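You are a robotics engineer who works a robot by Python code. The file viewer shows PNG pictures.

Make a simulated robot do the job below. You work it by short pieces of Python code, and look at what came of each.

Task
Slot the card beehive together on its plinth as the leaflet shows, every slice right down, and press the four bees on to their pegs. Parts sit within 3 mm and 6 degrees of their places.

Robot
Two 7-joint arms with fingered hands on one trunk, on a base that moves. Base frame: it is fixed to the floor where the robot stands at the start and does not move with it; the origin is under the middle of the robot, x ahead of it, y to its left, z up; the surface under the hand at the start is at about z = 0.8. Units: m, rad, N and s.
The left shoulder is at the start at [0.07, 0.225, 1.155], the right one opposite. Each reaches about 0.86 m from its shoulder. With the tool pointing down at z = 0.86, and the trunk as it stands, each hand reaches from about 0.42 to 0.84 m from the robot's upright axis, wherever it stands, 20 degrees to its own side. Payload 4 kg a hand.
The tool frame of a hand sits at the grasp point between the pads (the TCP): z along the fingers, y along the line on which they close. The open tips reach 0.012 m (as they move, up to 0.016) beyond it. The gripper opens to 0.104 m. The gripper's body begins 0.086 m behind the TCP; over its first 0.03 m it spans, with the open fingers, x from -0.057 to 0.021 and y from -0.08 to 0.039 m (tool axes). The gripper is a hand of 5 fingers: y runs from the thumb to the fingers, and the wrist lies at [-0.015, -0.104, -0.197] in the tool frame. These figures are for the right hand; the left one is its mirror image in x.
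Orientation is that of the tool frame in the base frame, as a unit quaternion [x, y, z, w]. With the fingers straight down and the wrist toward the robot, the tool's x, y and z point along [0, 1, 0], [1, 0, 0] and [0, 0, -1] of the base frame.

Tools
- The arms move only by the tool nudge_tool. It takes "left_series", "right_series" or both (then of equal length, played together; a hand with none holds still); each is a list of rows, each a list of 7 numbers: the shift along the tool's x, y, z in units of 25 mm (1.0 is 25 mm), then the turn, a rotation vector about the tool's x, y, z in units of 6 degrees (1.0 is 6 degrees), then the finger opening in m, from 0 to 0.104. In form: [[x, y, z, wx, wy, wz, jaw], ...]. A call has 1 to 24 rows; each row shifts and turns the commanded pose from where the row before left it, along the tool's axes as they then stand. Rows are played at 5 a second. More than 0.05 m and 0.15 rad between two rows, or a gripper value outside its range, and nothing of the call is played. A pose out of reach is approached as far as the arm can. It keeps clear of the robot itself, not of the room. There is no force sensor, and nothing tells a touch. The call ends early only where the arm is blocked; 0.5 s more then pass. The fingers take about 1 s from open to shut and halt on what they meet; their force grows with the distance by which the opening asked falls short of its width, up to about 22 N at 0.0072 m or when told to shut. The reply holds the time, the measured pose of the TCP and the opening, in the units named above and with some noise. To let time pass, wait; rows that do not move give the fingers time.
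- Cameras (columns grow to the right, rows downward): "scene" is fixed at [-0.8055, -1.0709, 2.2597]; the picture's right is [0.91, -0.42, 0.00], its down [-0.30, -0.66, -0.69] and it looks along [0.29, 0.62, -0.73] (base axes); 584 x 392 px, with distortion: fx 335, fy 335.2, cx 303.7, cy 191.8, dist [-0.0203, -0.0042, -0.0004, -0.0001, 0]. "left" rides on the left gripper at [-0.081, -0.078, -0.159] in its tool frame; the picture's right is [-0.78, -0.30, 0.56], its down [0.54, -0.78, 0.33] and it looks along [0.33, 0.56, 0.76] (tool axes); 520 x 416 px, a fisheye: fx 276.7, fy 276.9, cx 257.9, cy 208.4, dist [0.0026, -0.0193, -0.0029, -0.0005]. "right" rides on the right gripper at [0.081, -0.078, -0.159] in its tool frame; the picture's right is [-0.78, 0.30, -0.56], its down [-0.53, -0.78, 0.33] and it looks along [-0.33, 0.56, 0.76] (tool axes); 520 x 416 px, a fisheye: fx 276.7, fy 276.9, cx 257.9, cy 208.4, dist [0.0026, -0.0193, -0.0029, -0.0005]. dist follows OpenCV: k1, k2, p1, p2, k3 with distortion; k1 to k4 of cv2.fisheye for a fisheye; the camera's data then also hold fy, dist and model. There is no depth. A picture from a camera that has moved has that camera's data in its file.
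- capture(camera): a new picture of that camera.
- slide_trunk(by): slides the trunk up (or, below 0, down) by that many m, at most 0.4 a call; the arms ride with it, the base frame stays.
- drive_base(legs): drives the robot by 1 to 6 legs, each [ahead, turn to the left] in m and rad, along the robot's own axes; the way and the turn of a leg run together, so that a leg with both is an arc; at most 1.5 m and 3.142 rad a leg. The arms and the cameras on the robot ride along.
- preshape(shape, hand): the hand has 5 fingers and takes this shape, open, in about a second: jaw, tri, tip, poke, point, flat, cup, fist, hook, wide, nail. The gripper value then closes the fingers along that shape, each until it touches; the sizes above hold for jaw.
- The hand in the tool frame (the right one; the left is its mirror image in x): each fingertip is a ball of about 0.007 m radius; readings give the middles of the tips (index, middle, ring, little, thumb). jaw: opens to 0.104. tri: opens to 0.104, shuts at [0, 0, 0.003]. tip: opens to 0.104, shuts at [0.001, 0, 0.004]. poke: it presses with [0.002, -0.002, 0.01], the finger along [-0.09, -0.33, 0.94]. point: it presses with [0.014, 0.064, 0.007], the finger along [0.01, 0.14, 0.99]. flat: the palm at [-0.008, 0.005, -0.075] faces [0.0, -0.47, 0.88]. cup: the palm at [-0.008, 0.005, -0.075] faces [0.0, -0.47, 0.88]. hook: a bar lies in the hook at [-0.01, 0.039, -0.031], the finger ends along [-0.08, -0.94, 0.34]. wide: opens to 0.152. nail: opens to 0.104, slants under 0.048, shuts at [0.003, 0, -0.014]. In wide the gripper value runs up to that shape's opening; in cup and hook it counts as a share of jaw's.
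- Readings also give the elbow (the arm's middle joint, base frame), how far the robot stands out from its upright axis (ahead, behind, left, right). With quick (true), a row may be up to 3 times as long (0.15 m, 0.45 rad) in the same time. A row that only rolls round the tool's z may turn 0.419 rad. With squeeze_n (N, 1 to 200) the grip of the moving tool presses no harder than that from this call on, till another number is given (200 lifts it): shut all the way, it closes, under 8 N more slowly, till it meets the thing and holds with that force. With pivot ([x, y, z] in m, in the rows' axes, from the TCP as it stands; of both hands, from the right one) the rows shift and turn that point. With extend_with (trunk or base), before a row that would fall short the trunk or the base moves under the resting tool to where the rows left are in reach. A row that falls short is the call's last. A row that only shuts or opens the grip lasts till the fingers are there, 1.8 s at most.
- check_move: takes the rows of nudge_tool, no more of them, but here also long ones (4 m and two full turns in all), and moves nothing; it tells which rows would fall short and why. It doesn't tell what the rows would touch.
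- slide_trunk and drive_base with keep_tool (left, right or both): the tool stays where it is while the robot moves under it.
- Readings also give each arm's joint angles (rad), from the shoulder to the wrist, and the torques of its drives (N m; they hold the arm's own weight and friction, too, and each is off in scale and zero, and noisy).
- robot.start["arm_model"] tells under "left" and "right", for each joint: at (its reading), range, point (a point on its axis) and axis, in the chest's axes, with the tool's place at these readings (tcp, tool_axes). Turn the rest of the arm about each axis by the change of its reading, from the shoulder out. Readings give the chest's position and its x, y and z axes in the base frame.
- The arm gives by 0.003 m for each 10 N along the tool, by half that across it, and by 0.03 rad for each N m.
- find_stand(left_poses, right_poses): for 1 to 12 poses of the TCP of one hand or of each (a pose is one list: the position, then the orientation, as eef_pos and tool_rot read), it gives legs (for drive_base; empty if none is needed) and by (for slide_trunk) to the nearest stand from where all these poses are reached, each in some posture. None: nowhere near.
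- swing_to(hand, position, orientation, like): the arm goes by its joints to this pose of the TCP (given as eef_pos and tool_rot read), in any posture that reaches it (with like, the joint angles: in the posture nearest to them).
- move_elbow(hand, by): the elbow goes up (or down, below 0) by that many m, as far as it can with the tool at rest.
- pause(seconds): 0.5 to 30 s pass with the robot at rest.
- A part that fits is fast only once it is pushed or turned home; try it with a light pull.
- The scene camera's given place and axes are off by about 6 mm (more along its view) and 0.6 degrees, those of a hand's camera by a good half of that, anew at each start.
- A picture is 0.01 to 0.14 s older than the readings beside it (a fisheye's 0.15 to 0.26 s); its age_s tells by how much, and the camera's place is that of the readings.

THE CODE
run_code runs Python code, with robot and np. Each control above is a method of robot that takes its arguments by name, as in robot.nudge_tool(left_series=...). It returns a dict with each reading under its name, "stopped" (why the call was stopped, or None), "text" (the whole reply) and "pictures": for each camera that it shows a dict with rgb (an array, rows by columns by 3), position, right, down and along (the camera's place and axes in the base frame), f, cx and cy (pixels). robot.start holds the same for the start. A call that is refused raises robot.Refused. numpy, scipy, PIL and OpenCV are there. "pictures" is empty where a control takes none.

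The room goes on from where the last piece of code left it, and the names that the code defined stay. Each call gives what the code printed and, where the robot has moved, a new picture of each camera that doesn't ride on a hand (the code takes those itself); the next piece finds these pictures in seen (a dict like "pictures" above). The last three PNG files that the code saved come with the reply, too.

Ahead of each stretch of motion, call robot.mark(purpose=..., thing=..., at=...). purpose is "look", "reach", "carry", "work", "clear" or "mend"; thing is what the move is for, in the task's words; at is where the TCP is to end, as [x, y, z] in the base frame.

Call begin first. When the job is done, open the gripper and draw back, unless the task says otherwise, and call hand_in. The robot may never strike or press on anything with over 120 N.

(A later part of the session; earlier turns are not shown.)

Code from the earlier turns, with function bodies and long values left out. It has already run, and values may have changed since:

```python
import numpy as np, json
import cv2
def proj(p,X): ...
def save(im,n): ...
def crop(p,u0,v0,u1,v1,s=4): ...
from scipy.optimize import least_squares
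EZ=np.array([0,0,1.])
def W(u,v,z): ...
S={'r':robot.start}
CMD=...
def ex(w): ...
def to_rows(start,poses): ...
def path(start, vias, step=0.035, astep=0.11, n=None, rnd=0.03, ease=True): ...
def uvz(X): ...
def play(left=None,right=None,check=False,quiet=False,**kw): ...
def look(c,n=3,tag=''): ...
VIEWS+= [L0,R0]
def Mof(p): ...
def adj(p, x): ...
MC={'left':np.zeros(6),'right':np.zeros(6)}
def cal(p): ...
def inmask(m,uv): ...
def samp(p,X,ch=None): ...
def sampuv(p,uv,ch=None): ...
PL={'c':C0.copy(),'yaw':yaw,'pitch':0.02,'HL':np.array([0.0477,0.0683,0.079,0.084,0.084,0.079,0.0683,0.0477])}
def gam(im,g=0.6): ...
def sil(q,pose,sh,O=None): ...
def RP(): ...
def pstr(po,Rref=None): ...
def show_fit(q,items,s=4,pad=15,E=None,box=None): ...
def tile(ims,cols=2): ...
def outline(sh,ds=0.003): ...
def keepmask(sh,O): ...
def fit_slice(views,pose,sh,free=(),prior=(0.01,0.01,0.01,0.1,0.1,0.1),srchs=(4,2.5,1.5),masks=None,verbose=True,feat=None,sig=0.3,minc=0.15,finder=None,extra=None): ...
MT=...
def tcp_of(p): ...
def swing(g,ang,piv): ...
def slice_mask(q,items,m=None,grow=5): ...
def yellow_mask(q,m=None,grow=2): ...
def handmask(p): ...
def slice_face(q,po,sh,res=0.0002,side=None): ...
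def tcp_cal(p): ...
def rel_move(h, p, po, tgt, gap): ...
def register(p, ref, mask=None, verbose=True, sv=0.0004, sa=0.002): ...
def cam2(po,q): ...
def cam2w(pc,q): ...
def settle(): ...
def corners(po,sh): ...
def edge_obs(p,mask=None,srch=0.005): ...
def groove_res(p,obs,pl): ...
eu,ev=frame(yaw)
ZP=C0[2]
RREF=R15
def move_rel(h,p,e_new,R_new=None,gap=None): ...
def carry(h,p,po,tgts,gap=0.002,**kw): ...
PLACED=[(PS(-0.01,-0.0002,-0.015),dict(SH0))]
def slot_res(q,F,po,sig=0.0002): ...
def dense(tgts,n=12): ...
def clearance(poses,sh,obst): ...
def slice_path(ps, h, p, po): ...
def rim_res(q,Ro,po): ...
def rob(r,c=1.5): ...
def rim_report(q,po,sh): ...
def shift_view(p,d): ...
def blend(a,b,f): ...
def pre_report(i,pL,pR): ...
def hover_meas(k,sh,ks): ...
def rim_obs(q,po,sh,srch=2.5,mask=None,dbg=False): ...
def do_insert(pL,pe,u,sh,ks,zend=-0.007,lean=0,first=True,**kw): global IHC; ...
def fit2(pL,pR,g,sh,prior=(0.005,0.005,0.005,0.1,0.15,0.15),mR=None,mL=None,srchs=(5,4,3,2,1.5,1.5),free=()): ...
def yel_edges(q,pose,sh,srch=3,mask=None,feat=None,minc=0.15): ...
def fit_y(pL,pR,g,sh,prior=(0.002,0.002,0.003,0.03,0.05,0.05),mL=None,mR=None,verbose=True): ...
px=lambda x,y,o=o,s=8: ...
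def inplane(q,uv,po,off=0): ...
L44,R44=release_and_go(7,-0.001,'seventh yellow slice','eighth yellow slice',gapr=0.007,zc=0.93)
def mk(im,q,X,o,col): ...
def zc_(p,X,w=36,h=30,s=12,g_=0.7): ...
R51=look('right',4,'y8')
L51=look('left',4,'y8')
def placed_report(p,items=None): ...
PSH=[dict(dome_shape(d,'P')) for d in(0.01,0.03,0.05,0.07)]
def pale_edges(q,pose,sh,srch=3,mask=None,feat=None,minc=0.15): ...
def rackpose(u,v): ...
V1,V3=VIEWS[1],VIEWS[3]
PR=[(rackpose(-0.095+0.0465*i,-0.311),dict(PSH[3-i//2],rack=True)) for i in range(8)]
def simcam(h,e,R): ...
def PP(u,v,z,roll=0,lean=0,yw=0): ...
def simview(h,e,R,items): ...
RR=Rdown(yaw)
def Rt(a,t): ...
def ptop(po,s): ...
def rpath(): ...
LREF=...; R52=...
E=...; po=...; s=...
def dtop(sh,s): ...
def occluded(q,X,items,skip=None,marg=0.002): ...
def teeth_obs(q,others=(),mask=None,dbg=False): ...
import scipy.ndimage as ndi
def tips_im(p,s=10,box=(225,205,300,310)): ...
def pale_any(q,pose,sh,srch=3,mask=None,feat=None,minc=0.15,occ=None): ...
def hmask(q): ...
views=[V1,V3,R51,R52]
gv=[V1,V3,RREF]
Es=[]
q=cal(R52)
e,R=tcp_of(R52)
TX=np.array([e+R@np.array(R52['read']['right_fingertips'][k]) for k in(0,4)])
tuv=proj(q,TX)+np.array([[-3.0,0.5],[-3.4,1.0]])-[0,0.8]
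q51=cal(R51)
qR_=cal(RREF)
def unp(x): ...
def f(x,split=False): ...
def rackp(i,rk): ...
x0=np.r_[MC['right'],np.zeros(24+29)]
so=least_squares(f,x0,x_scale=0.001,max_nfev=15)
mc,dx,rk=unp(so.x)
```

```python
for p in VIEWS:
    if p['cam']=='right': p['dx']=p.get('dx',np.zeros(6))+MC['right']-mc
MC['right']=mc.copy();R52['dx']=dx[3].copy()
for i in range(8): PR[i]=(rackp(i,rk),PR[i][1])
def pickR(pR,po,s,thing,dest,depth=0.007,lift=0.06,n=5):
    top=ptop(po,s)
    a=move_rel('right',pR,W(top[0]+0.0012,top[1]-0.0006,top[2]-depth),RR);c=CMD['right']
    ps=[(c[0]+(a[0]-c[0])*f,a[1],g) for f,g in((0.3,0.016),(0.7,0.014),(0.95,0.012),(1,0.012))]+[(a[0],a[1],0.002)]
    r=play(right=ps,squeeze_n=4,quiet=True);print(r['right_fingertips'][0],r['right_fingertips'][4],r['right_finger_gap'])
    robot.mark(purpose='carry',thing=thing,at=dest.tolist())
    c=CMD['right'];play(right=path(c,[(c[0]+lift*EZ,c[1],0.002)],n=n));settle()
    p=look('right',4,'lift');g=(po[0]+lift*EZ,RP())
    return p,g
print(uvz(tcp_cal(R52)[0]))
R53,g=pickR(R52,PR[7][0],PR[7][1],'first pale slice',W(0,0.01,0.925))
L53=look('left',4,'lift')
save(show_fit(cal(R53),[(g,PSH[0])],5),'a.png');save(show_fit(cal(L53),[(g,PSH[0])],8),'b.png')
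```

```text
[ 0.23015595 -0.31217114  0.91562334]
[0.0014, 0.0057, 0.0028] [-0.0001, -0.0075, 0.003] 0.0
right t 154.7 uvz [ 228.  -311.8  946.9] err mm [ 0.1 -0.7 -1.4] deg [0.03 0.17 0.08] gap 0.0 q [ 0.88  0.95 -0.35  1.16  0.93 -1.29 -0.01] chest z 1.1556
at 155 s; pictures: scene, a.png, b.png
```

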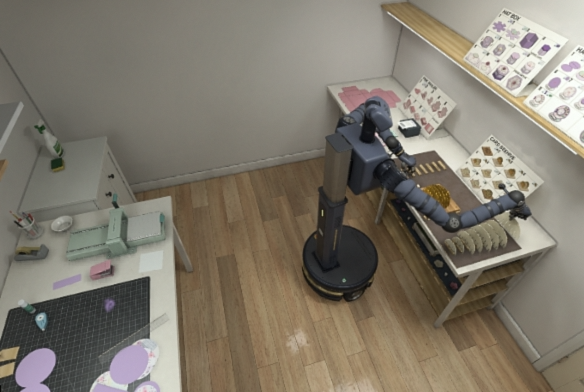

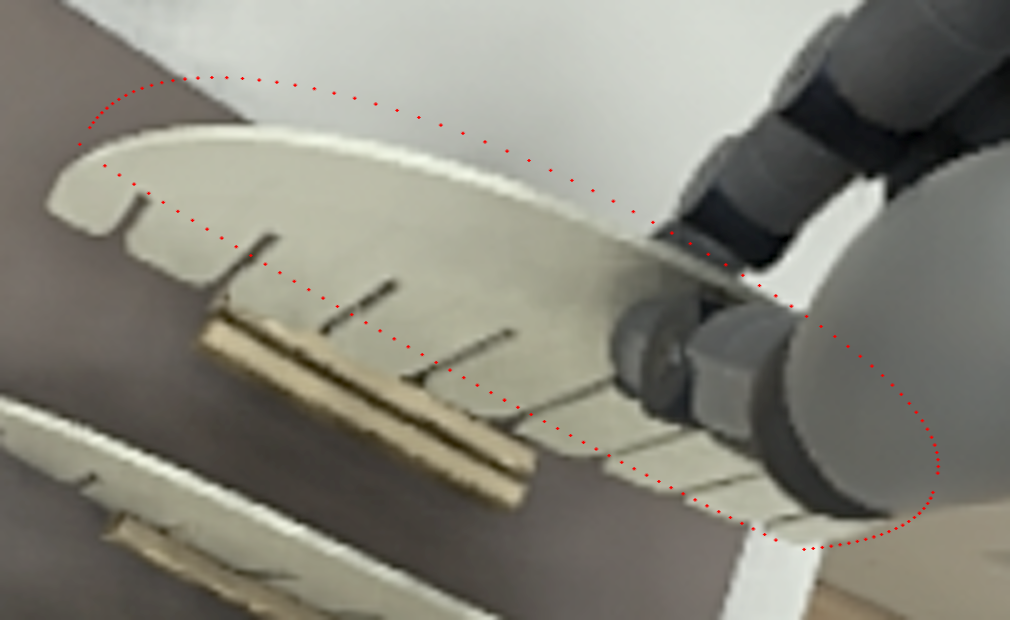

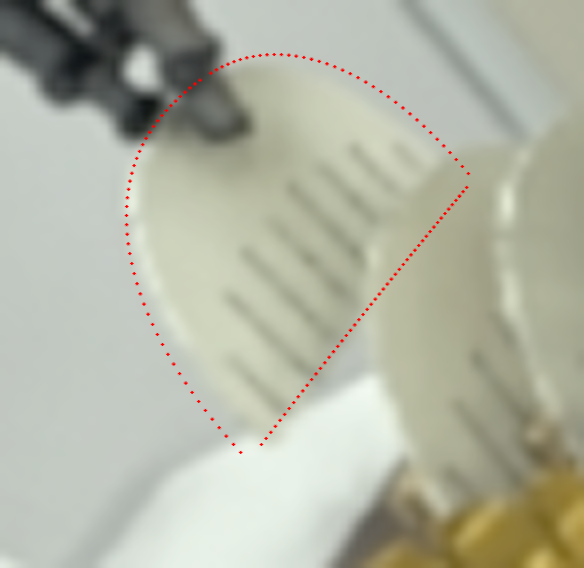

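```python
def pslot_feats(q,po,sh,occ=(),lim=1.8,mask=None,verbose=False):
    out=[];m=hmask(q) if mask is None else mask;d=po[1].T@(q['position']-po[0])
    for c in np.arange(-0.07,0.071,0.02):
        if abs(c)>sh['w']-0.005 or abs((c-d[1])/d[0])>lim: continue
        top=dtop(sh,c);h0,h1=0.009,top*0.5-0.003
        if h1-h0<0.004: continue
        for hh in np.array_split(np.linspace(h0,h1,16),2 if h1-h0>0.016 else 1):
            ss=np.arange(-0.007,0.00701,0.0002);X=po[0]+(c+ss)[:,None,None]*po[1][:,1]+hh[None,:,None]*po[1][:,2]
            if not inmask(m,proj(q,X)).all() or (occ and occluded(q,X[::10].reshape(-1,3),occ).any()): continue
            C=samp(q,X);f=(ss-ss[3])/(ss[-4]-ss[3]);B=C[:6].mean(0)[None]*(1-f)[:,None,None]+C[-6:].mean(0)[None]*f[:,None,None]
            g=(B-C)[...,2].mean(1)
            if g.max()<12 or np.linalg.norm(C[:6].mean((0,1))-C[-6:].mean((0,1)))>30: continue
            ww=np.clip(g-0.45*g.max(),0,None);sc=(ww*ss).sum()/ww.sum()
            out.append((c,hh.mean(),proj(q,po[0]+(c+sc)*po[1][:,1]+hh.mean()*po[1][:,2])))
            if verbose: print(round(c,3),round(hh.mean(),3),round(sc*1e3,2),round(g.max()))
    return out
def pfit(ps,g,sh,prior=(0.004,0.004,0.004,0.06,0.1,0.1),occs=None,srchs=(4,2.5,1.5),piv=None,verbose=True,its=3):
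    qs=[cal(p) for p in ps];occs=occs or [None]*len(qs);po=g;piv=np.array([0,0,sh['k']*sh['w']-0.01]) if piv is None else piv;O=outline(sh)
    def un(x):
        R=g[1]@ex(x[3:]);return g[0]+g[1]@(piv+x[:3])-R@piv,R
    x=np.zeros(6)
    for it,sr in enumerate(list(srchs)+[1.5]*(its-len(srchs))):
        E=[pale_any(q,po,sh,sr,None,o) for q,o in zip(qs,occs)]
        F=[pslot_feats(q,po,sh,o or ()) if it>0 else [] for q,o in zip(qs,occs)]
        def f(x,split=False):
            p_=un(x);R=[]
            for q,e,F_ in zip(qs,E,F):
                _,uv,nn,_=sil(q,p_,sh,O);i=e[:,0].astype(int);R+=[rob(((e[:,1:]-uv[i])*nn[i]).sum(1)/0.35),slot_res(q,F_,p_,0.0005)]
            return R if split else np.concatenate(R+[x/np.array(prior)])
        so=least_squares(f,x,x_scale=[0.001]*3+[0.01]*3);x=so.x;po=un(x)
    rs=f(x,True);score=sum((np.abs(r)<1.2).sum() for r in rs)
    if verbose: print('pfit',pstr(po),[c.tolist() for c in corners(po,sh)],[(len(r),round(float(np.abs(r).mean()),2)) if len(r) else 0 for r in rs],'moved',(x[:3]*1e3).round(1),np.degrees(x[3:]).round(1))
    return po,E,score
def ptrack(p,g,sh,tries=((4,6),(0,0),(4,0),(0,6),(6,9),(2,3),(7,4)),occ=None):
    piv=g[0]+g[1][:,2]*(sh['k']*sh['w']-0.01);best=None
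    for a,b in tries:
        g2=swing(g,g[1][:,1]*np.radians(a)+EZ*np.radians(b),piv)
        po,E,sc=pfit([p],g2,sh,prior=(0.002,0.003,0.002,0.04,0.1,0.1),srchs=(6,3,1.5),verbose=False,occs=[occ])
        if best is None or sc>best[0]: best=(sc,po)
    return pfit([p],best[1],sh,prior=(0.001,0.002,0.001,0.04,0.1,0.1),srchs=(2,1.5,1.5),occs=[occ])
P0=PSH[0]
po53,E,sc=ptrack(R53,g,P0)
save(show_fit(cal(R53),[(po53,P0)],5,E=E[0]),'a.png');save(slice_face(cal(R53),po53,P0),'b.png')
print(ptop(po53,P0),uvz(tcp_cal(R53)[0]))
```

```text
pfit uvz [ 220.92 -310.58  870.06] rot(u,v,z) [0.13 2.91 4.87] [[228.0, -393.3, 43.4], [213.9, -227.8, 44.1]] [(35, 0.38), (10, 0.39)] moved [-0.1  0.   0.3] [-0. -0.  0.]
[ 0.22541488 -0.31058843  0.95820341] [ 0.22797656 -0.31089519  0.94695047]
at 155 s; pictures: a.png, b.png
```

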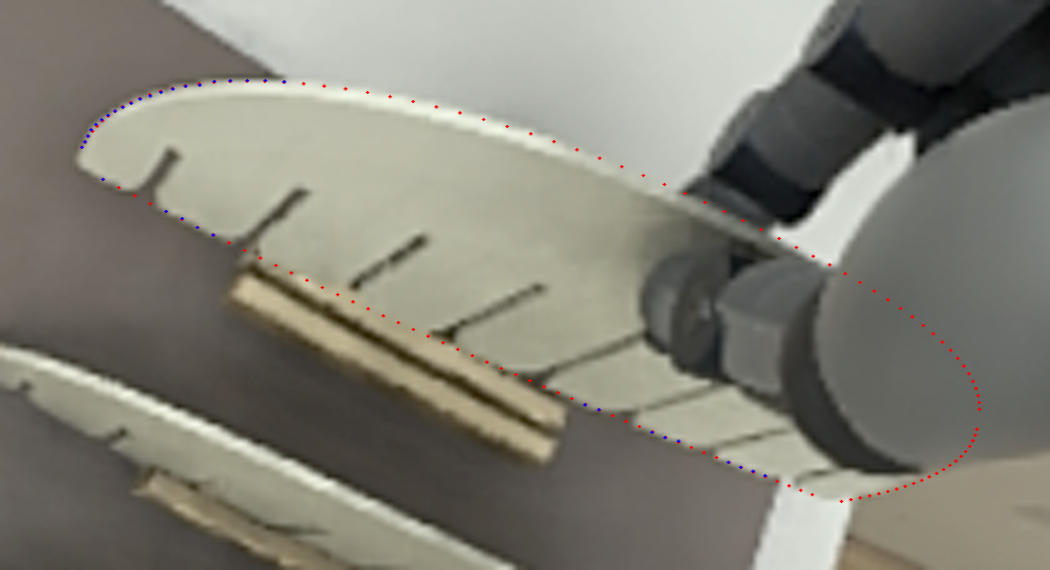

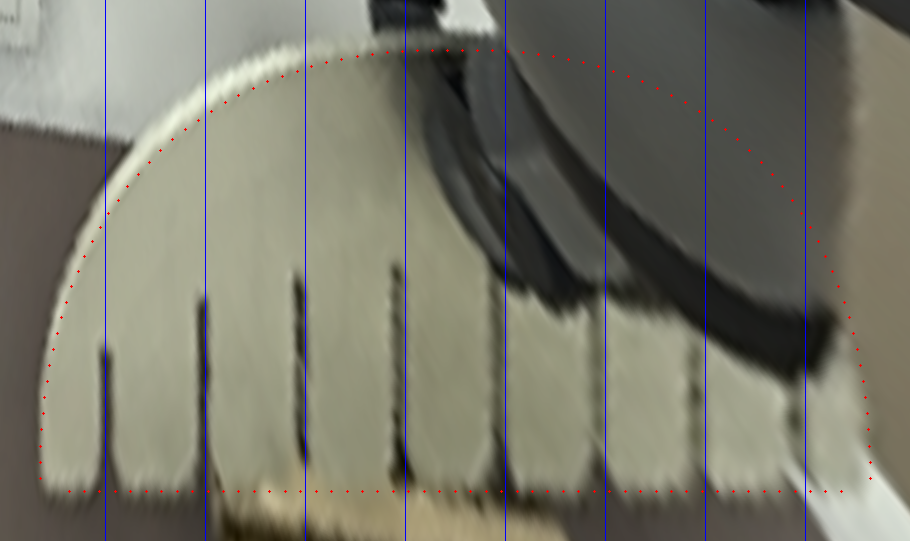

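```python
def yslot_obs(q,others=(),lim=1.1):
    out=[];m=hmask(q);items=PLACED+list(others)
    for j,(po,sh) in enumerate(PLACED):
        if sh['kind']!='Y': continue
        d=po[1].T@(q['position']-po[0])
        for c in np.arange(-0.07,0.071,0.02):
            if abs(c)>sh['w']-0.005 or abs((c-d[1])/d[0])>lim: continue
            if any(s_['kind']!='Y' and abs(uvz(p_[0])[1]-c)<0.004 and uvz(p_[0])[2]<ZP+0.07 for p_,s_ in items): continue
            top=dtop(sh,c);h0,h1=sh['T']+(top-sh['T'])*0.5+0.005,top-0.011
            if h1-h0<0.004: continue
            hh=np.linspace(h0,h1,15);ss=np.arange(-0.006,0.00601,0.0002);X=po[0]+(c+ss)[:,None,None]*po[1][:,1]+hh[None,:,None]*po[1][:,2]
            vis=~occluded(q,X[::15].reshape(-1,3),items,j).reshape(-1,15).any(0)
            if vis.sum()<6: continue
            X=X[:,vis];hm=hh[vis].mean()
            if not inmask(m,proj(q,X)).all(): continue
            C=samp(q,X);f=(ss-ss[3])/(ss[-4]-ss[3]);B=C[:6].mean(0)[None]*(1-f)[:,None,None]+C[-6:].mean(0)[None]*f[:,None,None]
            g=(B-C)[...,0].mean(1)
            if g.max()<12: continue
            ww=np.clip(g-0.45*g.max(),0,None);sc=(ww*ss).sum()/ww.sum()
            out.append((j,c,hm,proj(q,po[0]+(c+sc)*po[1][:,1]+hm*po[1][:,2]),sc))
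    return out
def hive_refine(p,others=(),sv=0.0008,sa=0.002,verbose=True,srch=(3.5,2)):
    for it,sr in enumerate(srch):
        q=cal(p);items=PLACED+list(others);hm=hmask(q);RO_=[];EY=[]
        for j,(po,sh) in enumerate(PLACED):
            if sh['kind']!='Y': RO_.append(np.zeros((0,6)));EY.append(np.zeros((0,3)));continue
            Ro=rim_obs(q,po,sh,sr,hm);X=po[0]+Ro[:,0:1]*po[1][:,1]+Ro[:,1:2]*po[1][:,2]
            RO_.append(Ro[~occluded(q,X,items,j)] if len(Ro) else Ro)
            E=yel_edges(q,po,sh,sr,hm);Xs=sil(q,po,sh)[0][E[:,0].astype(int)]
            EY.append(E[~occluded(q,Xs,items,j,0.003)&(Xs[:,2]>ZP+0.008)] if len(E) else E)
        m=yellow_mask(q,slice_mask(q,items,hm,grow=2),grow=2);go=edge_obs(q,m);T_=teeth_obs(q,others,hm)
        def f(x,split=False):
            q=adj(p,MC[p['cam']]+x);R=[x[:3]/sv,x[3:]/sa,rob(groove_res(q,go,PL)) if go else np.zeros(0)]
            R.append(np.concatenate([rob(rim_res(q,Ro,it_[0])/0.6) for Ro,it_ in zip(RO_,PLACED)]))
            ee=[np.zeros(0)]
            for E,(po,sh) in zip(EY,PLACED):
                if len(E): _,uv,nn,_=sil(q,po,sh);i=E[:,0].astype(int);ee.append(rob(((E[:,1:]-uv[i])*nn[i]).sum(1)/0.8))
            R.append(np.concatenate(ee))
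            R.append(rob(np.array([(t[3]-proj(q,t[2]))@t[4] for t in T_])/0.6) if T_ else np.zeros(0))
            return R if split else np.concatenate(R)
        so=least_squares(f,p.get('dx',np.zeros(6)),x_scale=0.001);p['dx']=so.x
    if verbose: print('  hive',p['cam'],(so.x[:3]*1e3).round(2),np.degrees(so.x[3:]).round(3),[(len(r),round(float(np.abs(r).mean()),2)) if len(r) else 0 for r in f(so.x,True)[2:]],'slots',[round(o[4]*1e3,1) for o in yslot_obs(cal(p),others)])
hive_refine(LREF);hive_refine(L51);hive_refine(R51)
q=cal(LREF);im=show_fit(q,[(po,dict(sh,hmin=0.015)) for po,sh in PLACED],5,box=(210,40,410,230))
B=[W(PL['ED'][a],PL['ED'][b],ZP) for a,b in((0,2),(1,2),(1,3),(0,3),(0,2))]
for a,b in zip(B,B[1:]):
    for x in proj(q,np.linspace(a,b,40)): cv2.circle(im,tuple(np.round((x-[210,40]+0.5)*5-0.5).astype(int).tolist()),1,(0,0,255),-1)
save(im,'a.png');print(PL)
```

```text
hive left [ 1.99 -0.17 -0.8 ] [0.012 0.077 0.189] [(2, 0.72), (74, 0.58), (82, 0.79), (10, 0.67)] slots [np.float64(-1.4), np.float64(-1.0), np.float64(-0.9), np.float64(-0.6), np.float64(-0.4), np.float64(-0.6)]
  hive left [ 1.02 -0.06  0.11] [-0.053 -0.06   0.055] [(17, 0.41), (244, 0.24), (99, 0.91), (23, 0.55)] slots [np.float64(-2.6), np.float64(-2.0), np.float64(-2.3), np.float64(-2.0), np.float64(-2.4), np.float64(-3.0)]
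  hive right [-2.35 -2.05  0.49] [ 0.049  0.053 -0.024] [(10, 0.91), (225, 0.19), (153, 0.81), 0] slots []
{'c': array([ 0.44521477, -0.21120137,  0.82633428]), 'yaw': np.float64(-0.13739925406467374), 'pitch': np.float64(0.020000637018284143), 'HL': array([0.04755135, 0.06824194, 0.07897732, 0.0838851 , 0.0838851 ,
       0.07897732, 0.06824194, 0.04755135]), 'ED': array([-0.1052,  0.1052, -0.1052,  0.1052])}
at 155 s; pictures: a.png
```

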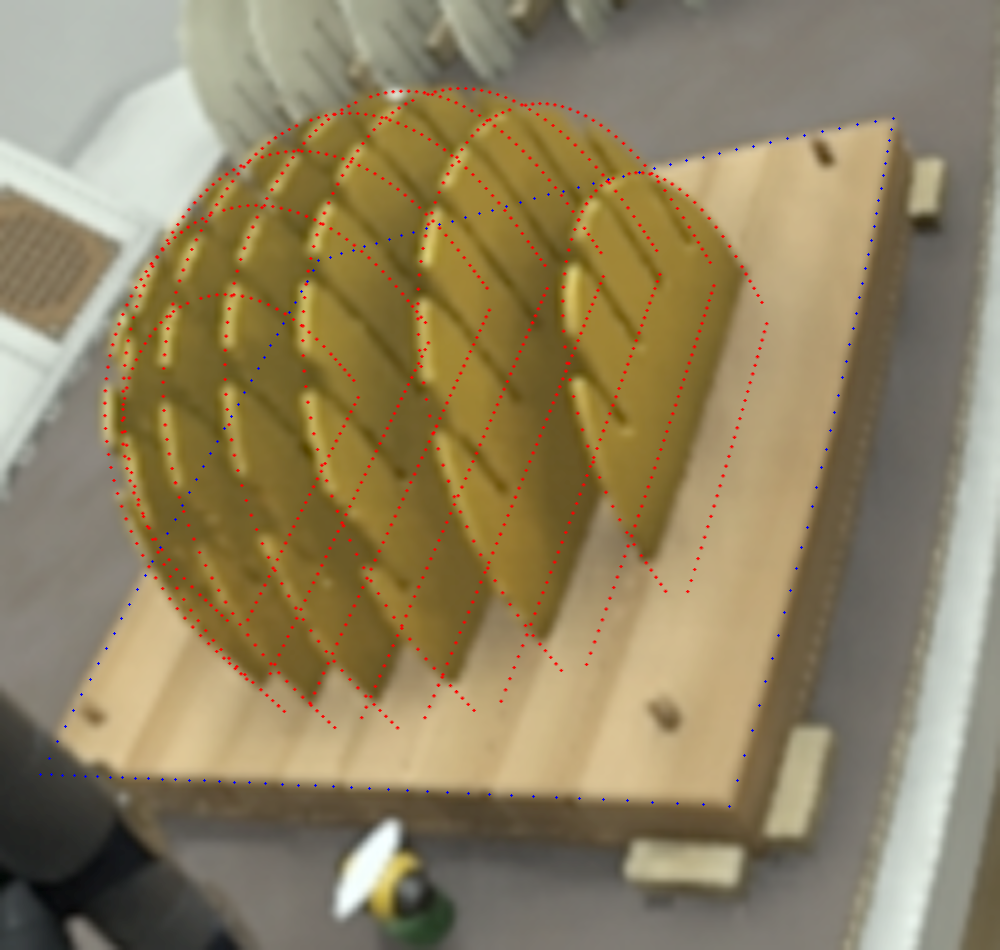

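```python
def SP(u,v,z,a): return (W(u,v,z),RP()@ex([0,0,np.radians(a)]))
def fixdepth(p,po,sh,depth=0.007):
    # slide the single-view fit along the view ray so that the top sits the pinch depth above the TCP
    q=cal(p);top=po[0]+po[1][:,2]*sh['k']*sh['w'];d=po[0]+po[1][:,2]*sh['k']*sh['w']*0.4-q['position'];dz=tcp_cal(p)[0][2]+depth-top[2]
    return (po[0]+d*dz/d[2]*0.7,po[1])
pe=fixdepth(R53,po53,P0);print(pstr(pe),ptop(pe,P0))
IHR=cam2(pe,cal(R53))
tg=[SP(0.218,-0.295,0.918,8),SP(0.13,-0.17,0.945,48),SP(0.015,-0.015,0.942,88),PP(0,0.01,0.096)]
ps=carry('right',R53,pe,tg,rnd=0.03,step=0.036,astep=0.125)
sp=slice_path(ps,'right',R53,pe)
print(len(ps),clearance(sp,P0,PR[:7]),clearance(sp,P0,PLACED),np.abs(np.array(to_rows(CMD['right'],ps))[:,:6]).max(0))
r=play(right=ps,check=True)
if 'every row' in r['text']:
    play(right=ps);settle()
    R54=look('right',4,'hover');L54=look('left',4,'hover');register(L54,LREF)
    g=cam2w(IHR,cal(R54));print(pstr(g))
    save(show_fit(cal(R54),[(g,P0)]+PLACED,5),'a.png');save(show_fit(cal(L54),[(g,P0)],6),'b.png')
```

```text
uvz [ 222.05 -311.77  867.08] rot(u,v,z) [0.13 2.91 4.87] [ 0.22653867 -0.31177822  0.95522635]
16 (np.float64(0.031459156139013456), (5, 6)) (np.float64(0.007510359507581693), (63, 0)) [1.3261891  0.84064502 0.92151678 0.21689931 0.05988495 1.16309257]
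every row is in reach
right fingertips at the last pose, as now bent (base frame): [[0.447, -0.193, 0.998], [0.453, -0.208, 1.058], [0.468, -0.214, 1.065], [0.479, -0.218, 1.07], [0.445, -0.206, 0.999]]
right t 158.9 uvz [  -0.    11.1 1003.4] err mm [ 0.7 -0.7 -0.3] deg [-0.12  0.21 -0.02] gap 0.0 q [ 0.78  0.86 -0.38  2.01  1.64 -1.62 -0.46] chest z 1.1546
  reg 830 [-0.03  0.04 -0.05] [ 0.002 -0.003 -0.009] med 0.02
uvz [-9.0000e-02  1.0000e+01  9.2301e+02] rot(u,v,z) [-0.15  0.05 -0.14]
at 159 s; pictures: scene, a.png, b.png
```

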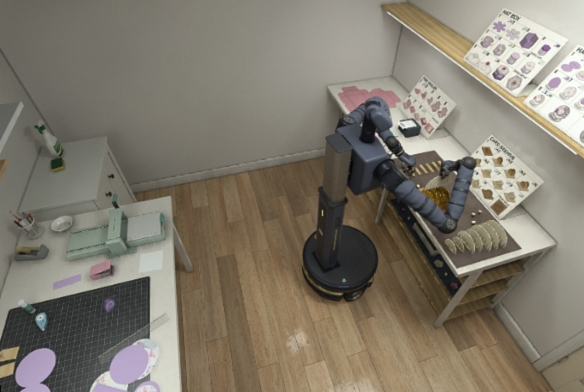

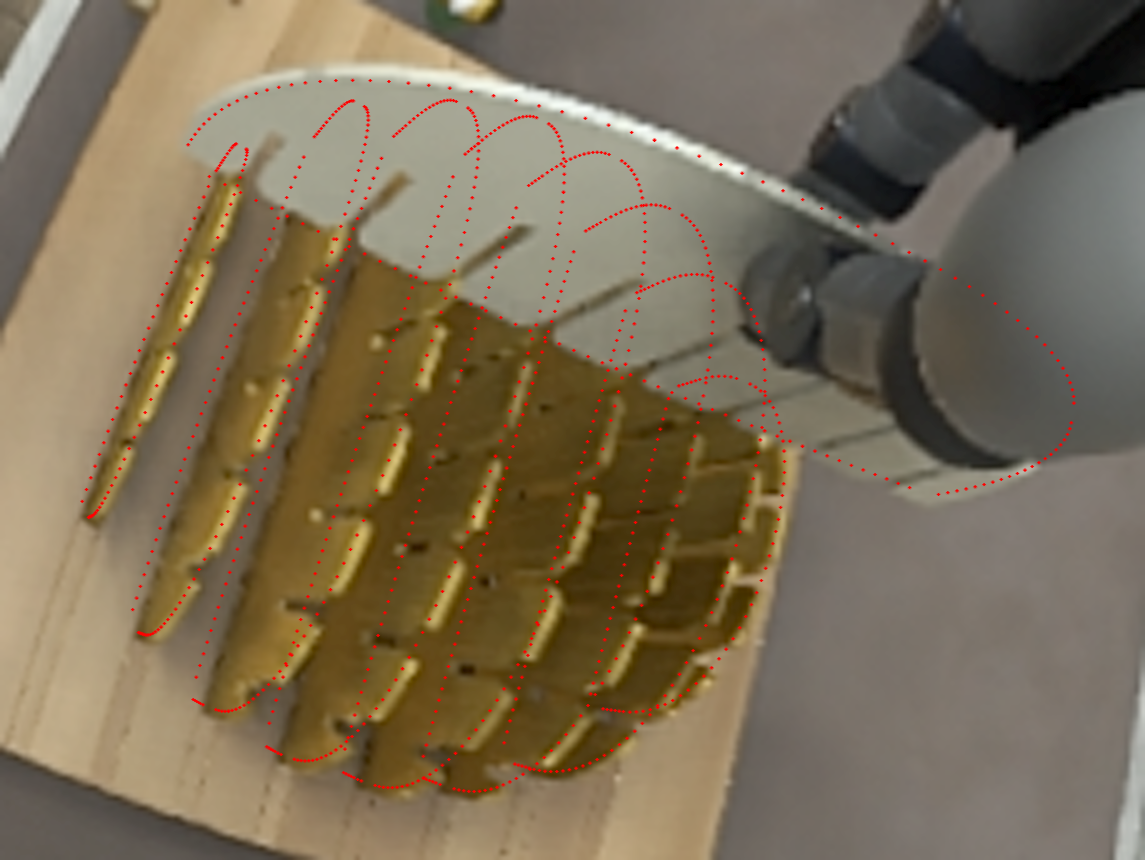

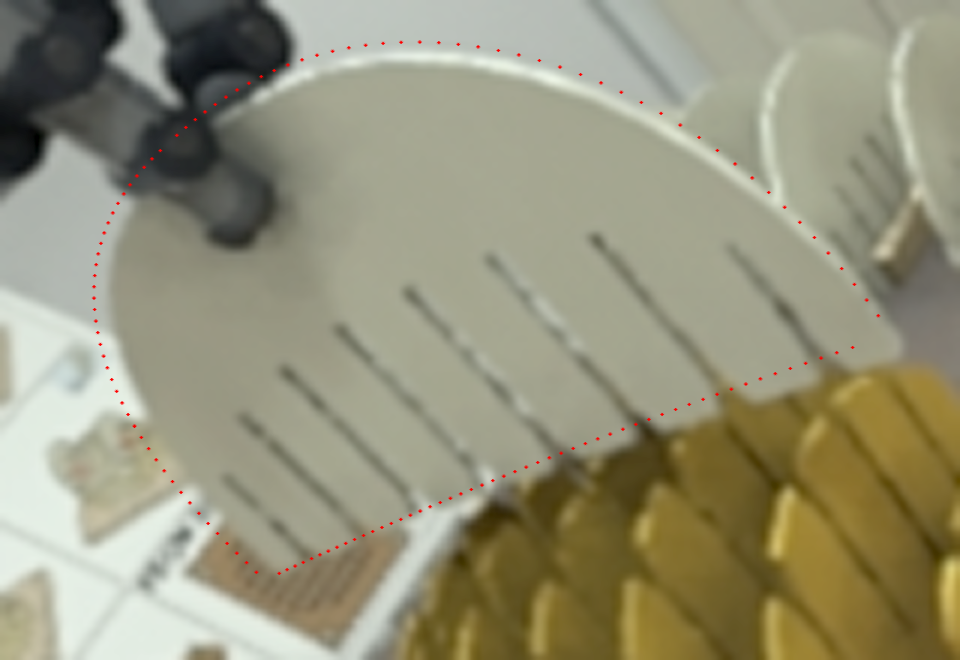

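```python
hive_refine(R54,[(g,P0)],sv=0.0012,sa=0.002)
g=cam2w(IHR,cal(R54));print(pstr(g))
a,E,sc=pfit([R54],g,P0,prior=(0.002,0.003,0.002,0.04,0.06,0.06),srchs=(5,3,1.5))
b,E,sc=pfit([L54],g,P0,prior=(0.002,0.003,0.003,0.04,0.06,0.06),srchs=(5,3,1.5),occs=[PLACED])
po54,E,sc=pfit([R54,L54],a,P0,prior=(0.003,0.003,0.003,0.04,0.06,0.06),srchs=(4,3,2,1.5),occs=[None,PLACED])
save(show_fit(cal(R54),[(po54,P0)]+[(po,dict(sh,hmin=0.015)) for po,sh in PLACED],5,E=E[0]),'a.png');save(show_fit(cal(L54),[(po54,P0)],6,E=E[1]),'b.png');save(slice_face(cal(L54),po54,P0),'c.png')
print(ptop(po54,P0),uvz(tcp_cal(R54)[0]))
```

```text
hive right [-2.5  -0.8   0.69] [0.072 0.192 0.009] [(21, 0.29), (136, 0.36), (68, 0.78), (14, 0.62)] slots [np.float64(-0.4), np.float64(-0.0), np.float64(0.5), np.float64(-0.1), np.float64(-0.1), np.float64(-3.1), np.float64(1.2), np.float64(-0.5), np.float64(0.5), np.float64(0.9), np.float64(-0.2), np.float64(0.5)]
uvz [ -1.58  11.1  921.78] rot(u,v,z) [ 0.   -0.09 -0.18]
pfit uvz [ -2.51  10.52 922.34] rot(u,v,z) [-0.73 -0.1  -1.7 ] [[80.5, 8.1, 96.2], [-85.5, 13.0, 95.8]] [(65, 0.47), (10, 0.51)] moved [0.4 0.9 0.6] [-0.   0.7 -1.5]
pfit uvz [ -1.56  11.37 921.08] rot(u,v,z) [ 0.96 -0.33 -2.02] [[81.4, 8.4, 95.2], [-84.6, 14.3, 94.3]] [(58, 0.6), (14, 0.87)] moved [-1.   0.3 -0.7] [-0.2 -1.  -1.8]
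pfit uvz [ -2.13  10.99 921.09] rot(u,v,z) [-0.73 -0.45 -1.88] [[80.9, 8.3, 95.4], [-85.1, 13.7, 94.1]] [(65, 0.51), (10, 0.77), (57, 0.97), (14, 1.0)] moved [ 0.5  0.1 -1.2] [-0.4  0.  -0.2]
[-0.00281034  0.01213036  1.00933953] [-0.00242323  0.01302271  1.00184551]
at 159 s; pictures: a.png, b.png, c.png
```

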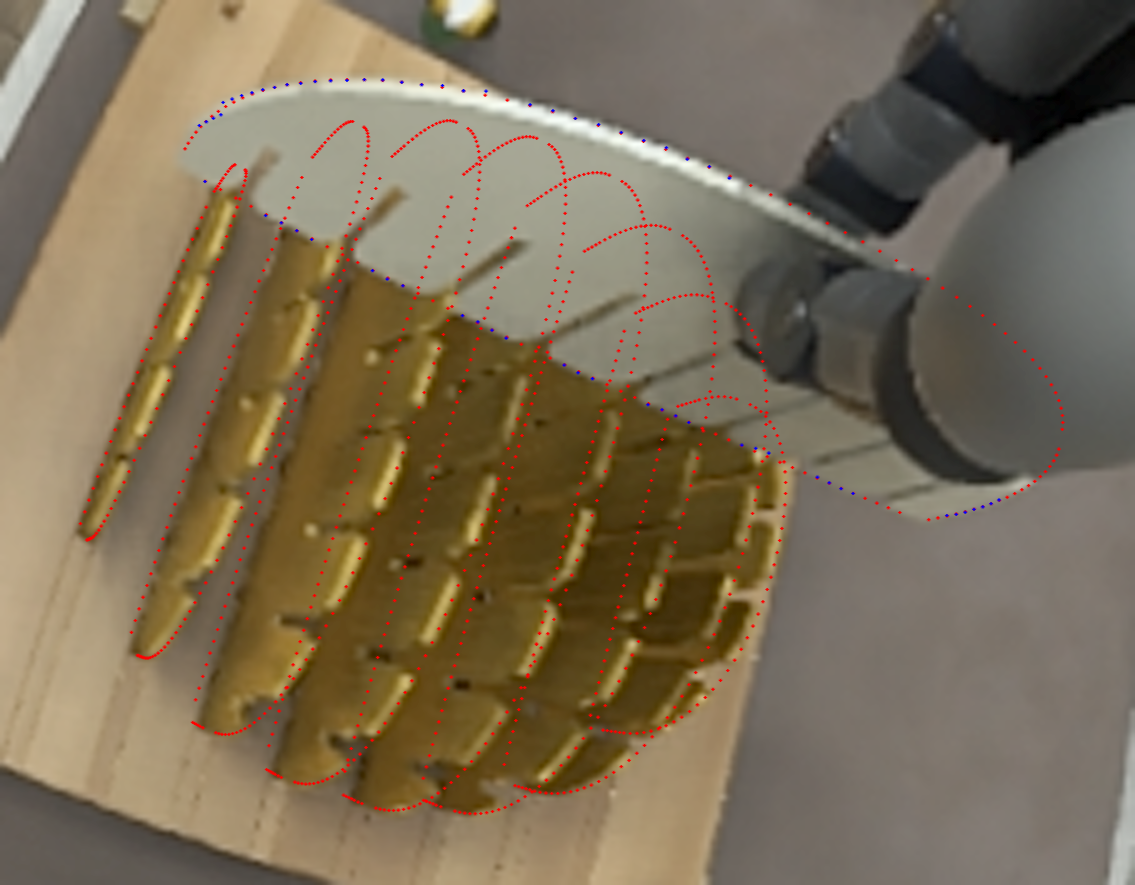

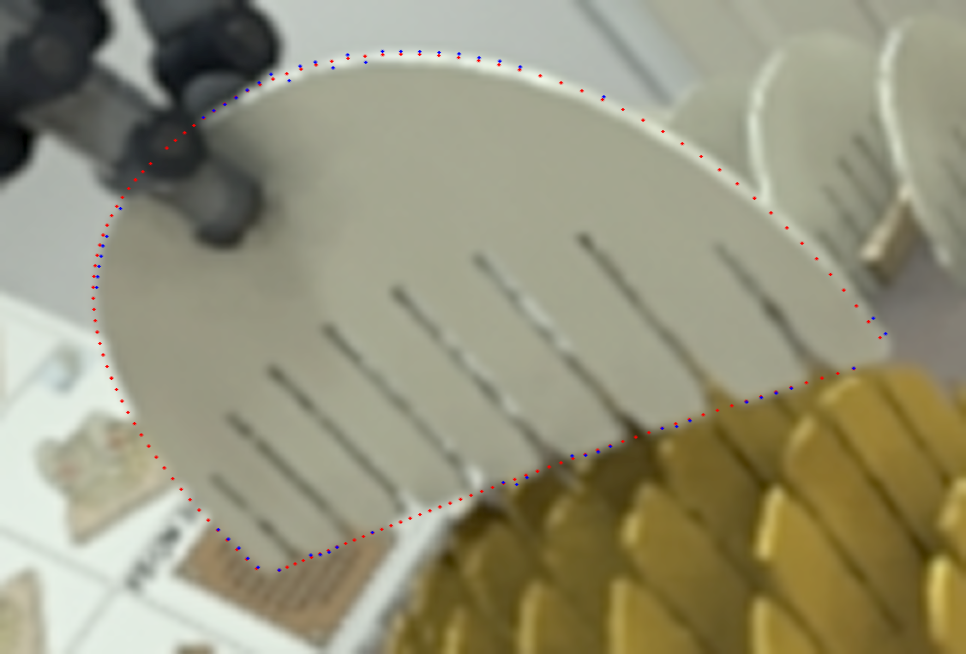

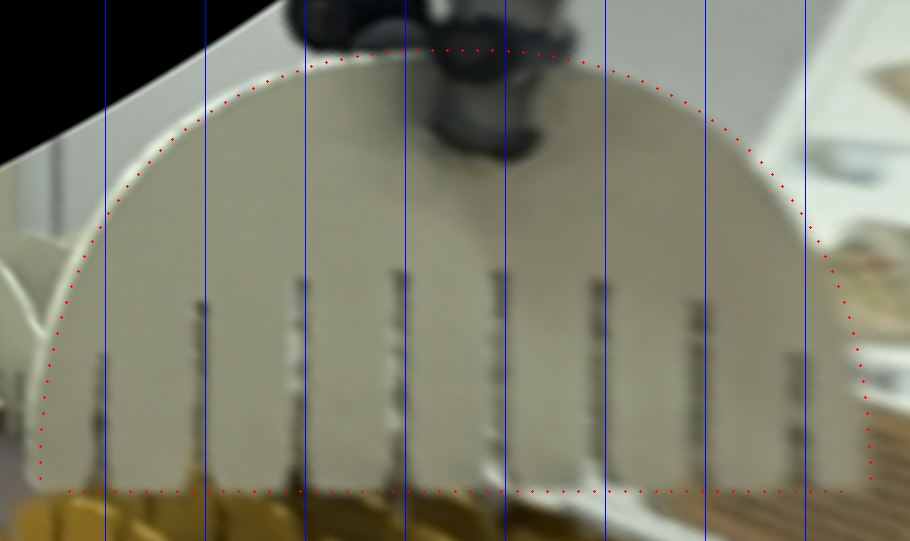

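```python
def pmove(pR,pe,seq,gap=0.002):
    global IHR
    IHR=cam2(pe,cal(pR));play(right=[rel_move('right',pR,pe,t,gap) for t in seq]);settle()
def pmeas(sh,tag='in',prior=(0.002,0.003,0.003,0.04,0.04,0.04),show=True):
    R_=look('right',4,tag);L_=look('left',4,tag);register(L_,LREF,verbose=False)
    R_['dx']=DXR.copy();g=cam2w(IHR,cal(R_));hive_refine(R_,[(g,sh)],sv=0.0015,sa=0.002,srch=(2.5,2))
    g=cam2w(IHR,cal(R_));print('pred',pstr(g))
    po,E,sc=pfit([R_,L_],g,sh,prior=prior,srchs=(4,3,2,1.5),occs=[PLACED,PLACED])
    if show: save(show_fit(cal(R_),[(po,sh)],6,E=E[0],pad=25),'a.png');save(show_fit(cal(L_),[(po,sh)],6,E=E[1],pad=22),'b.png')
    return R_,L_,po
DXR=R54['dx'].copy()
pe=po54
pmove(R54,pe,[blend(pe,PP(0,0.01,0.0925),0.65),PP(0,0.01,0.0915),PP(0,0.01,0.088),PP(0,0.01,0.083),PP(0,0.01,0.076),PP(0,0.01,0.067),PP(0,0.01,0.058),PP(0,0.01,0.051),PP(0,0.01,0.048)])
R55,L55,po55=pmeas(P0)
```

```text
right t 161.5 uvz [  1.5   9.5 955. ] err mm [-0.4 -0.1 -2. ] deg [-0.18  0.31 -0.03] gap 0.0 q [ 0.66  0.86 -0.38  1.98  1.61 -1.55 -0.58] chest z 1.1545
  hive right [-2.54 -1.98  1.53] [0.065 0.129 0.013] [(21, 0.23), (130, 0.45), (111, 0.65), (12, 0.6)] slots [np.float64(-0.1), np.float64(-0.1), np.float64(0.6), np.float64(0.1), np.float64(0.4), np.float64(0.2), np.float64(-3.0), np.float64(0.3), np.float64(0.3), np.float64(0.8), np.float64(0.8), np.float64(1.4), np.float64(0.6)]
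pred uvz [-3.8000e-01  1.0180e+01  8.7452e+02] rot(u,v,z) [-0.01  0.15 -0.01]
pfit uvz [ -1.32   9.92 874.43] rot(u,v,z) [-0.13  0.36  0.14] [[81.7, 10.1, 47.6], [-84.4, 9.7, 48.6]] [(43, 0.69), (1, 0.91), (39, 0.51), (1, 1.53)] moved [-0.1  0.7 -0.1] [0.2 0.1 0.1]
at 162 s; pictures: scene, a.png, b.png
```

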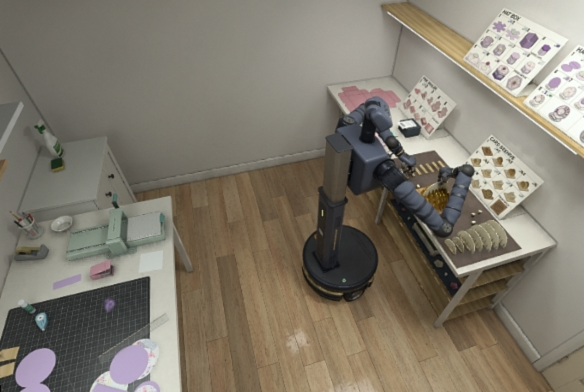

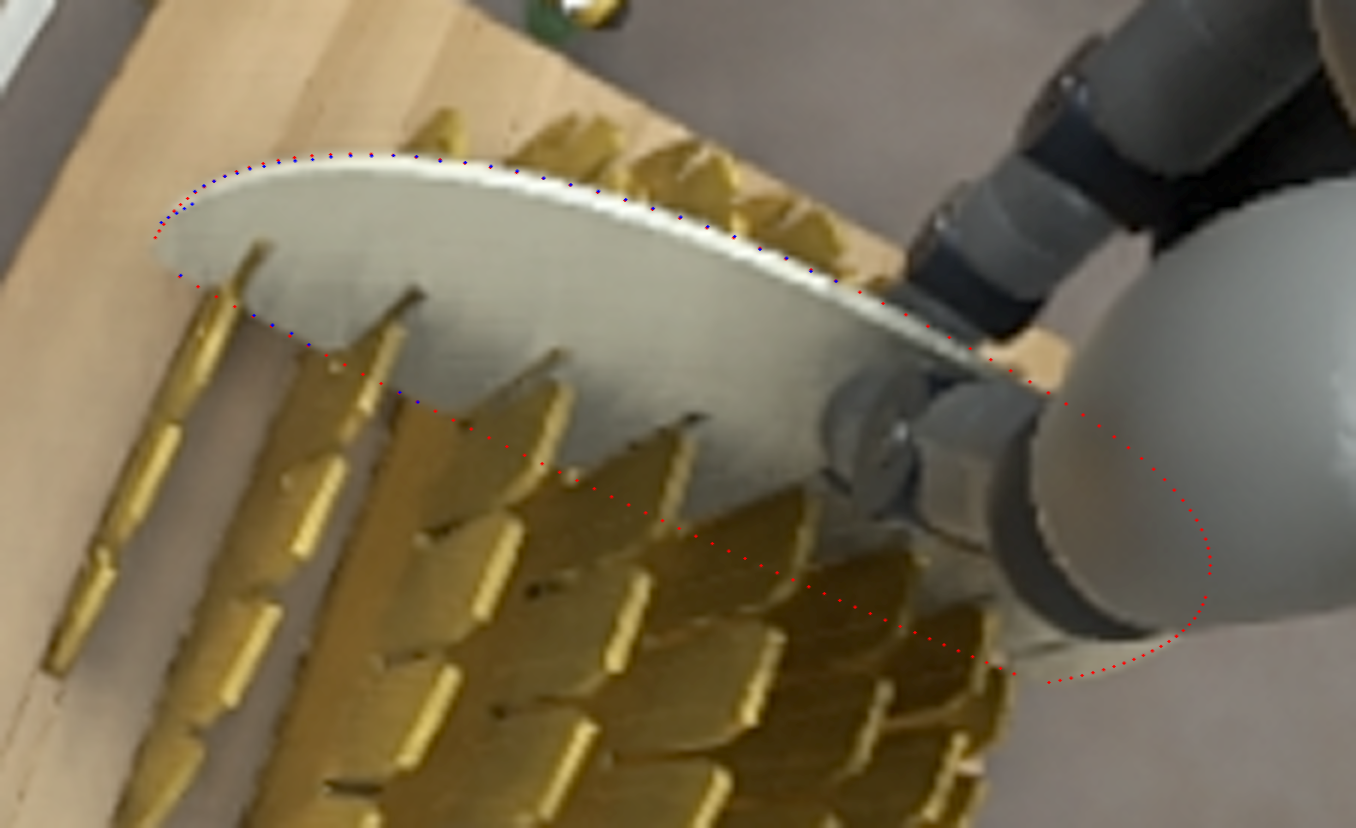

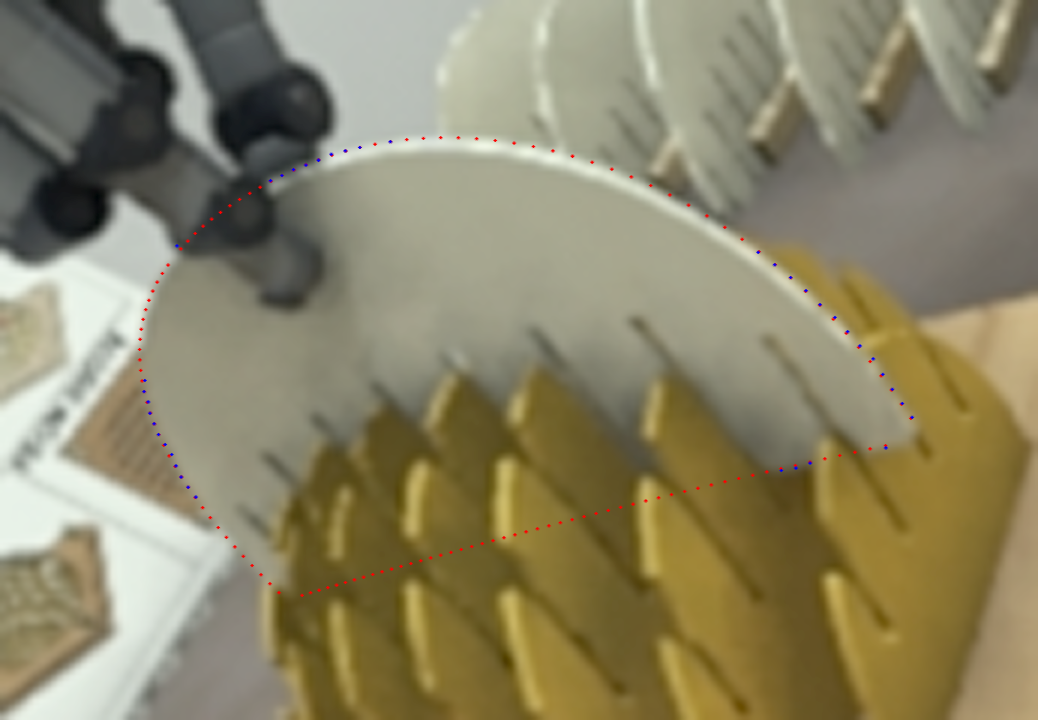

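```python
pe=blend(cam2w(IHR,cal(R55)),po55,0.5)
pmove(R55,pe,[PP(0,0.01,z) for z in(0.0455,0.042,0.038,0.033,0.028,0.023,0.019)])
R56,L56,po56=pmeas(P0)
print(S['r']['right_fingertips'][0],S['r']['right_fingertips'][4])
```

```text
right t 163.9 uvz [  1.9   9.5 927.2] err mm [-0.5 -0.  -0.6] deg [ 0.06 -0.15  0.01] gap 0.0 q [ 0.58  0.87 -0.38  1.99  1.57 -1.49 -0.64] chest z 1.1545
  hive right [-1.21 -1.49  1.4 ] [0.163 0.12  0.042] [(19, 0.3), (115, 0.41), (86, 0.7), (10, 0.82)] slots [np.float64(0.0), np.float64(0.2), np.float64(-0.0), np.float64(-3.3), np.float64(0.1), np.float64(1.1), np.float64(1.9), np.float64(0.8)]
pred uvz [-2.500e-01  1.045e+01  8.452e+02] rot(u,v,z) [ 0.28 -0.25  0.07]
pfit uvz [-8.2000e-01  9.4800e+00  8.4521e+02] rot(u,v,z) [-0.47  1.73  0.02] [[82.2, 9.5, 16.4], [-83.8, 9.5, 21.4]] [(42, 0.58), 0, (40, 0.54), 0] moved [ 0.  -2.1 -0. ] [ 2.   0.7 -0.1]
[-0.0001, 0.0047, 0.0051] [0.0016, -0.0075, 0.0036]
at 164 s; pictures: scene, a.png, b.png
```

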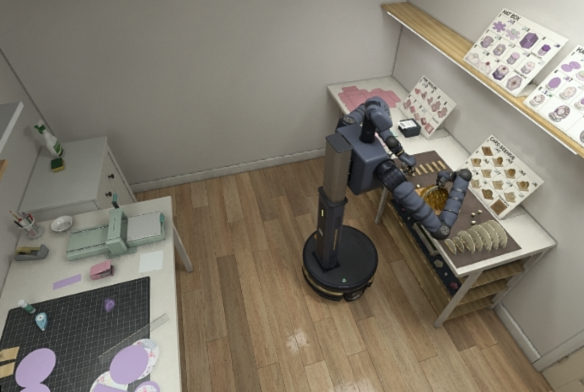

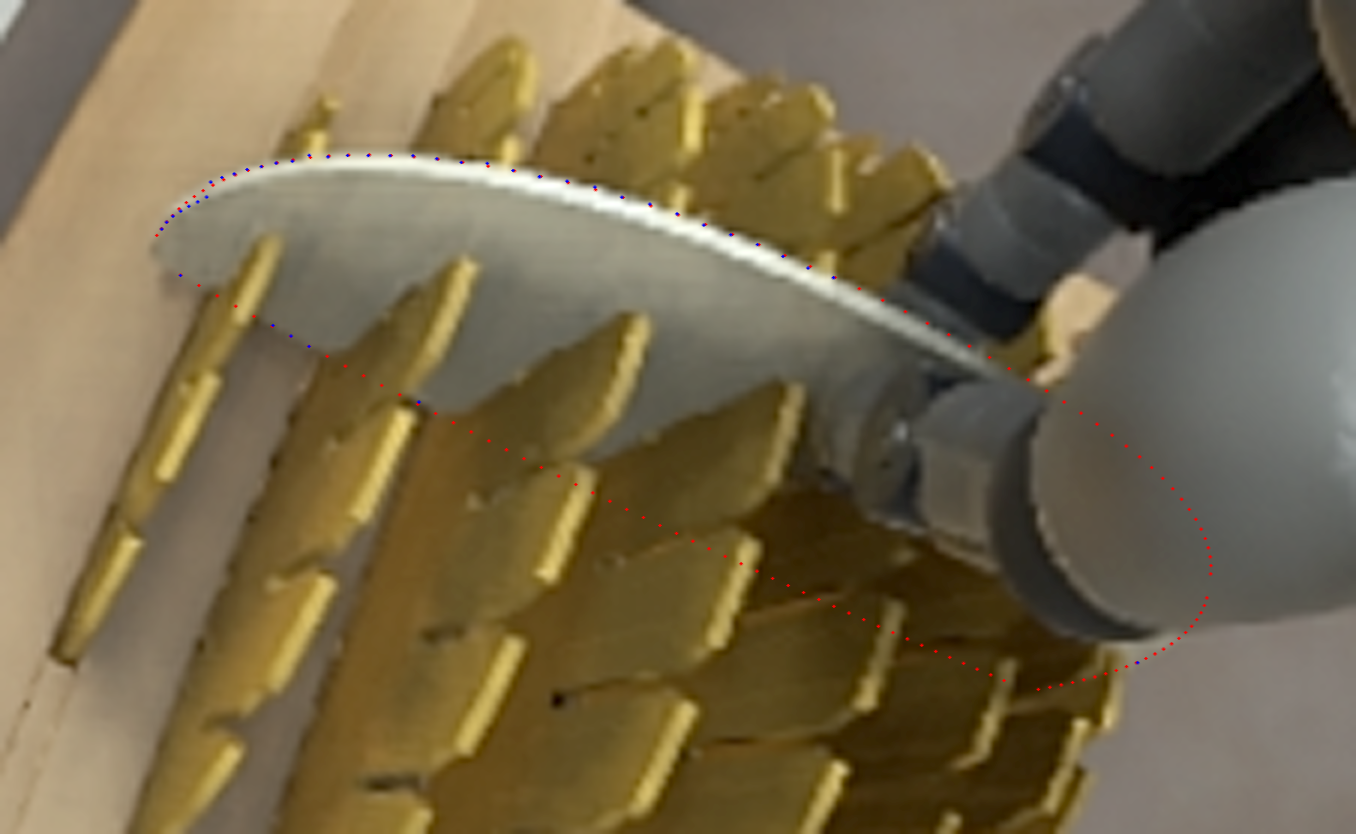

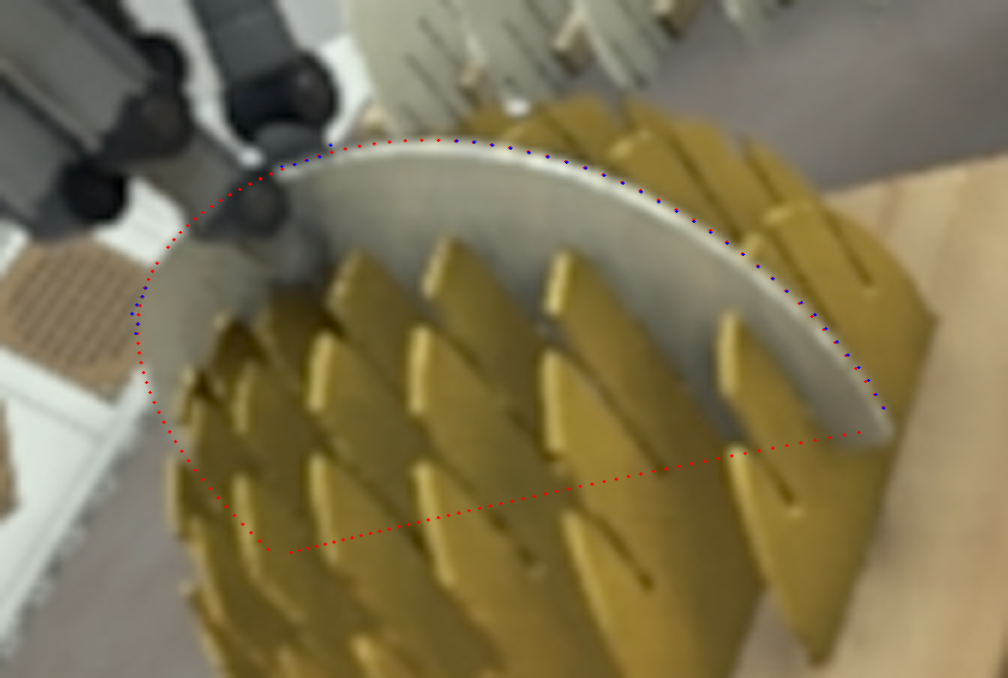

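```python
c=CMD['right']
robot.mark(purpose='clear',thing='first pale slice',at=(c[0]+0.008*EZ).tolist())
play(right=[(c[0]+0.0005*EZ,c[1],0.009),(c[0]+0.003*EZ,c[1],0.009),(c[0]+0.008*EZ,c[1],0.009)]);settle()
def pcheck(v,sh,tag='rel'):
    R_=look('right',4,tag);L_=look('left',4,tag);register(L_,LREF,verbose=False)
    g=PP(0,v,0.0);R_['dx']=DXR.copy();hive_refine(R_,[(g,sh)],sv=0.0015,sa=0.002,srch=(2.5,2),verbose=False)
    save(show_fit(cal(R_),[(g,sh)],6,pad=25),'a.png');save(show_fit(cal(L_),[(g,sh)],6,pad=22),'b.png')
    return R_,L_
R57,L57=pcheck(0.01,P0)
```

```text
right t 166.3 uvz [  2.3   8.8 935.8] err mm [-0.2 -0.7 -0. ] deg [ 0.06 -0.15  0.01] gap 0.008 q [ 0.6   0.87 -0.38  1.99  1.58 -1.5  -0.62] chest z 1.1545
at 167 s; pictures: scene, a.png, b.png
```

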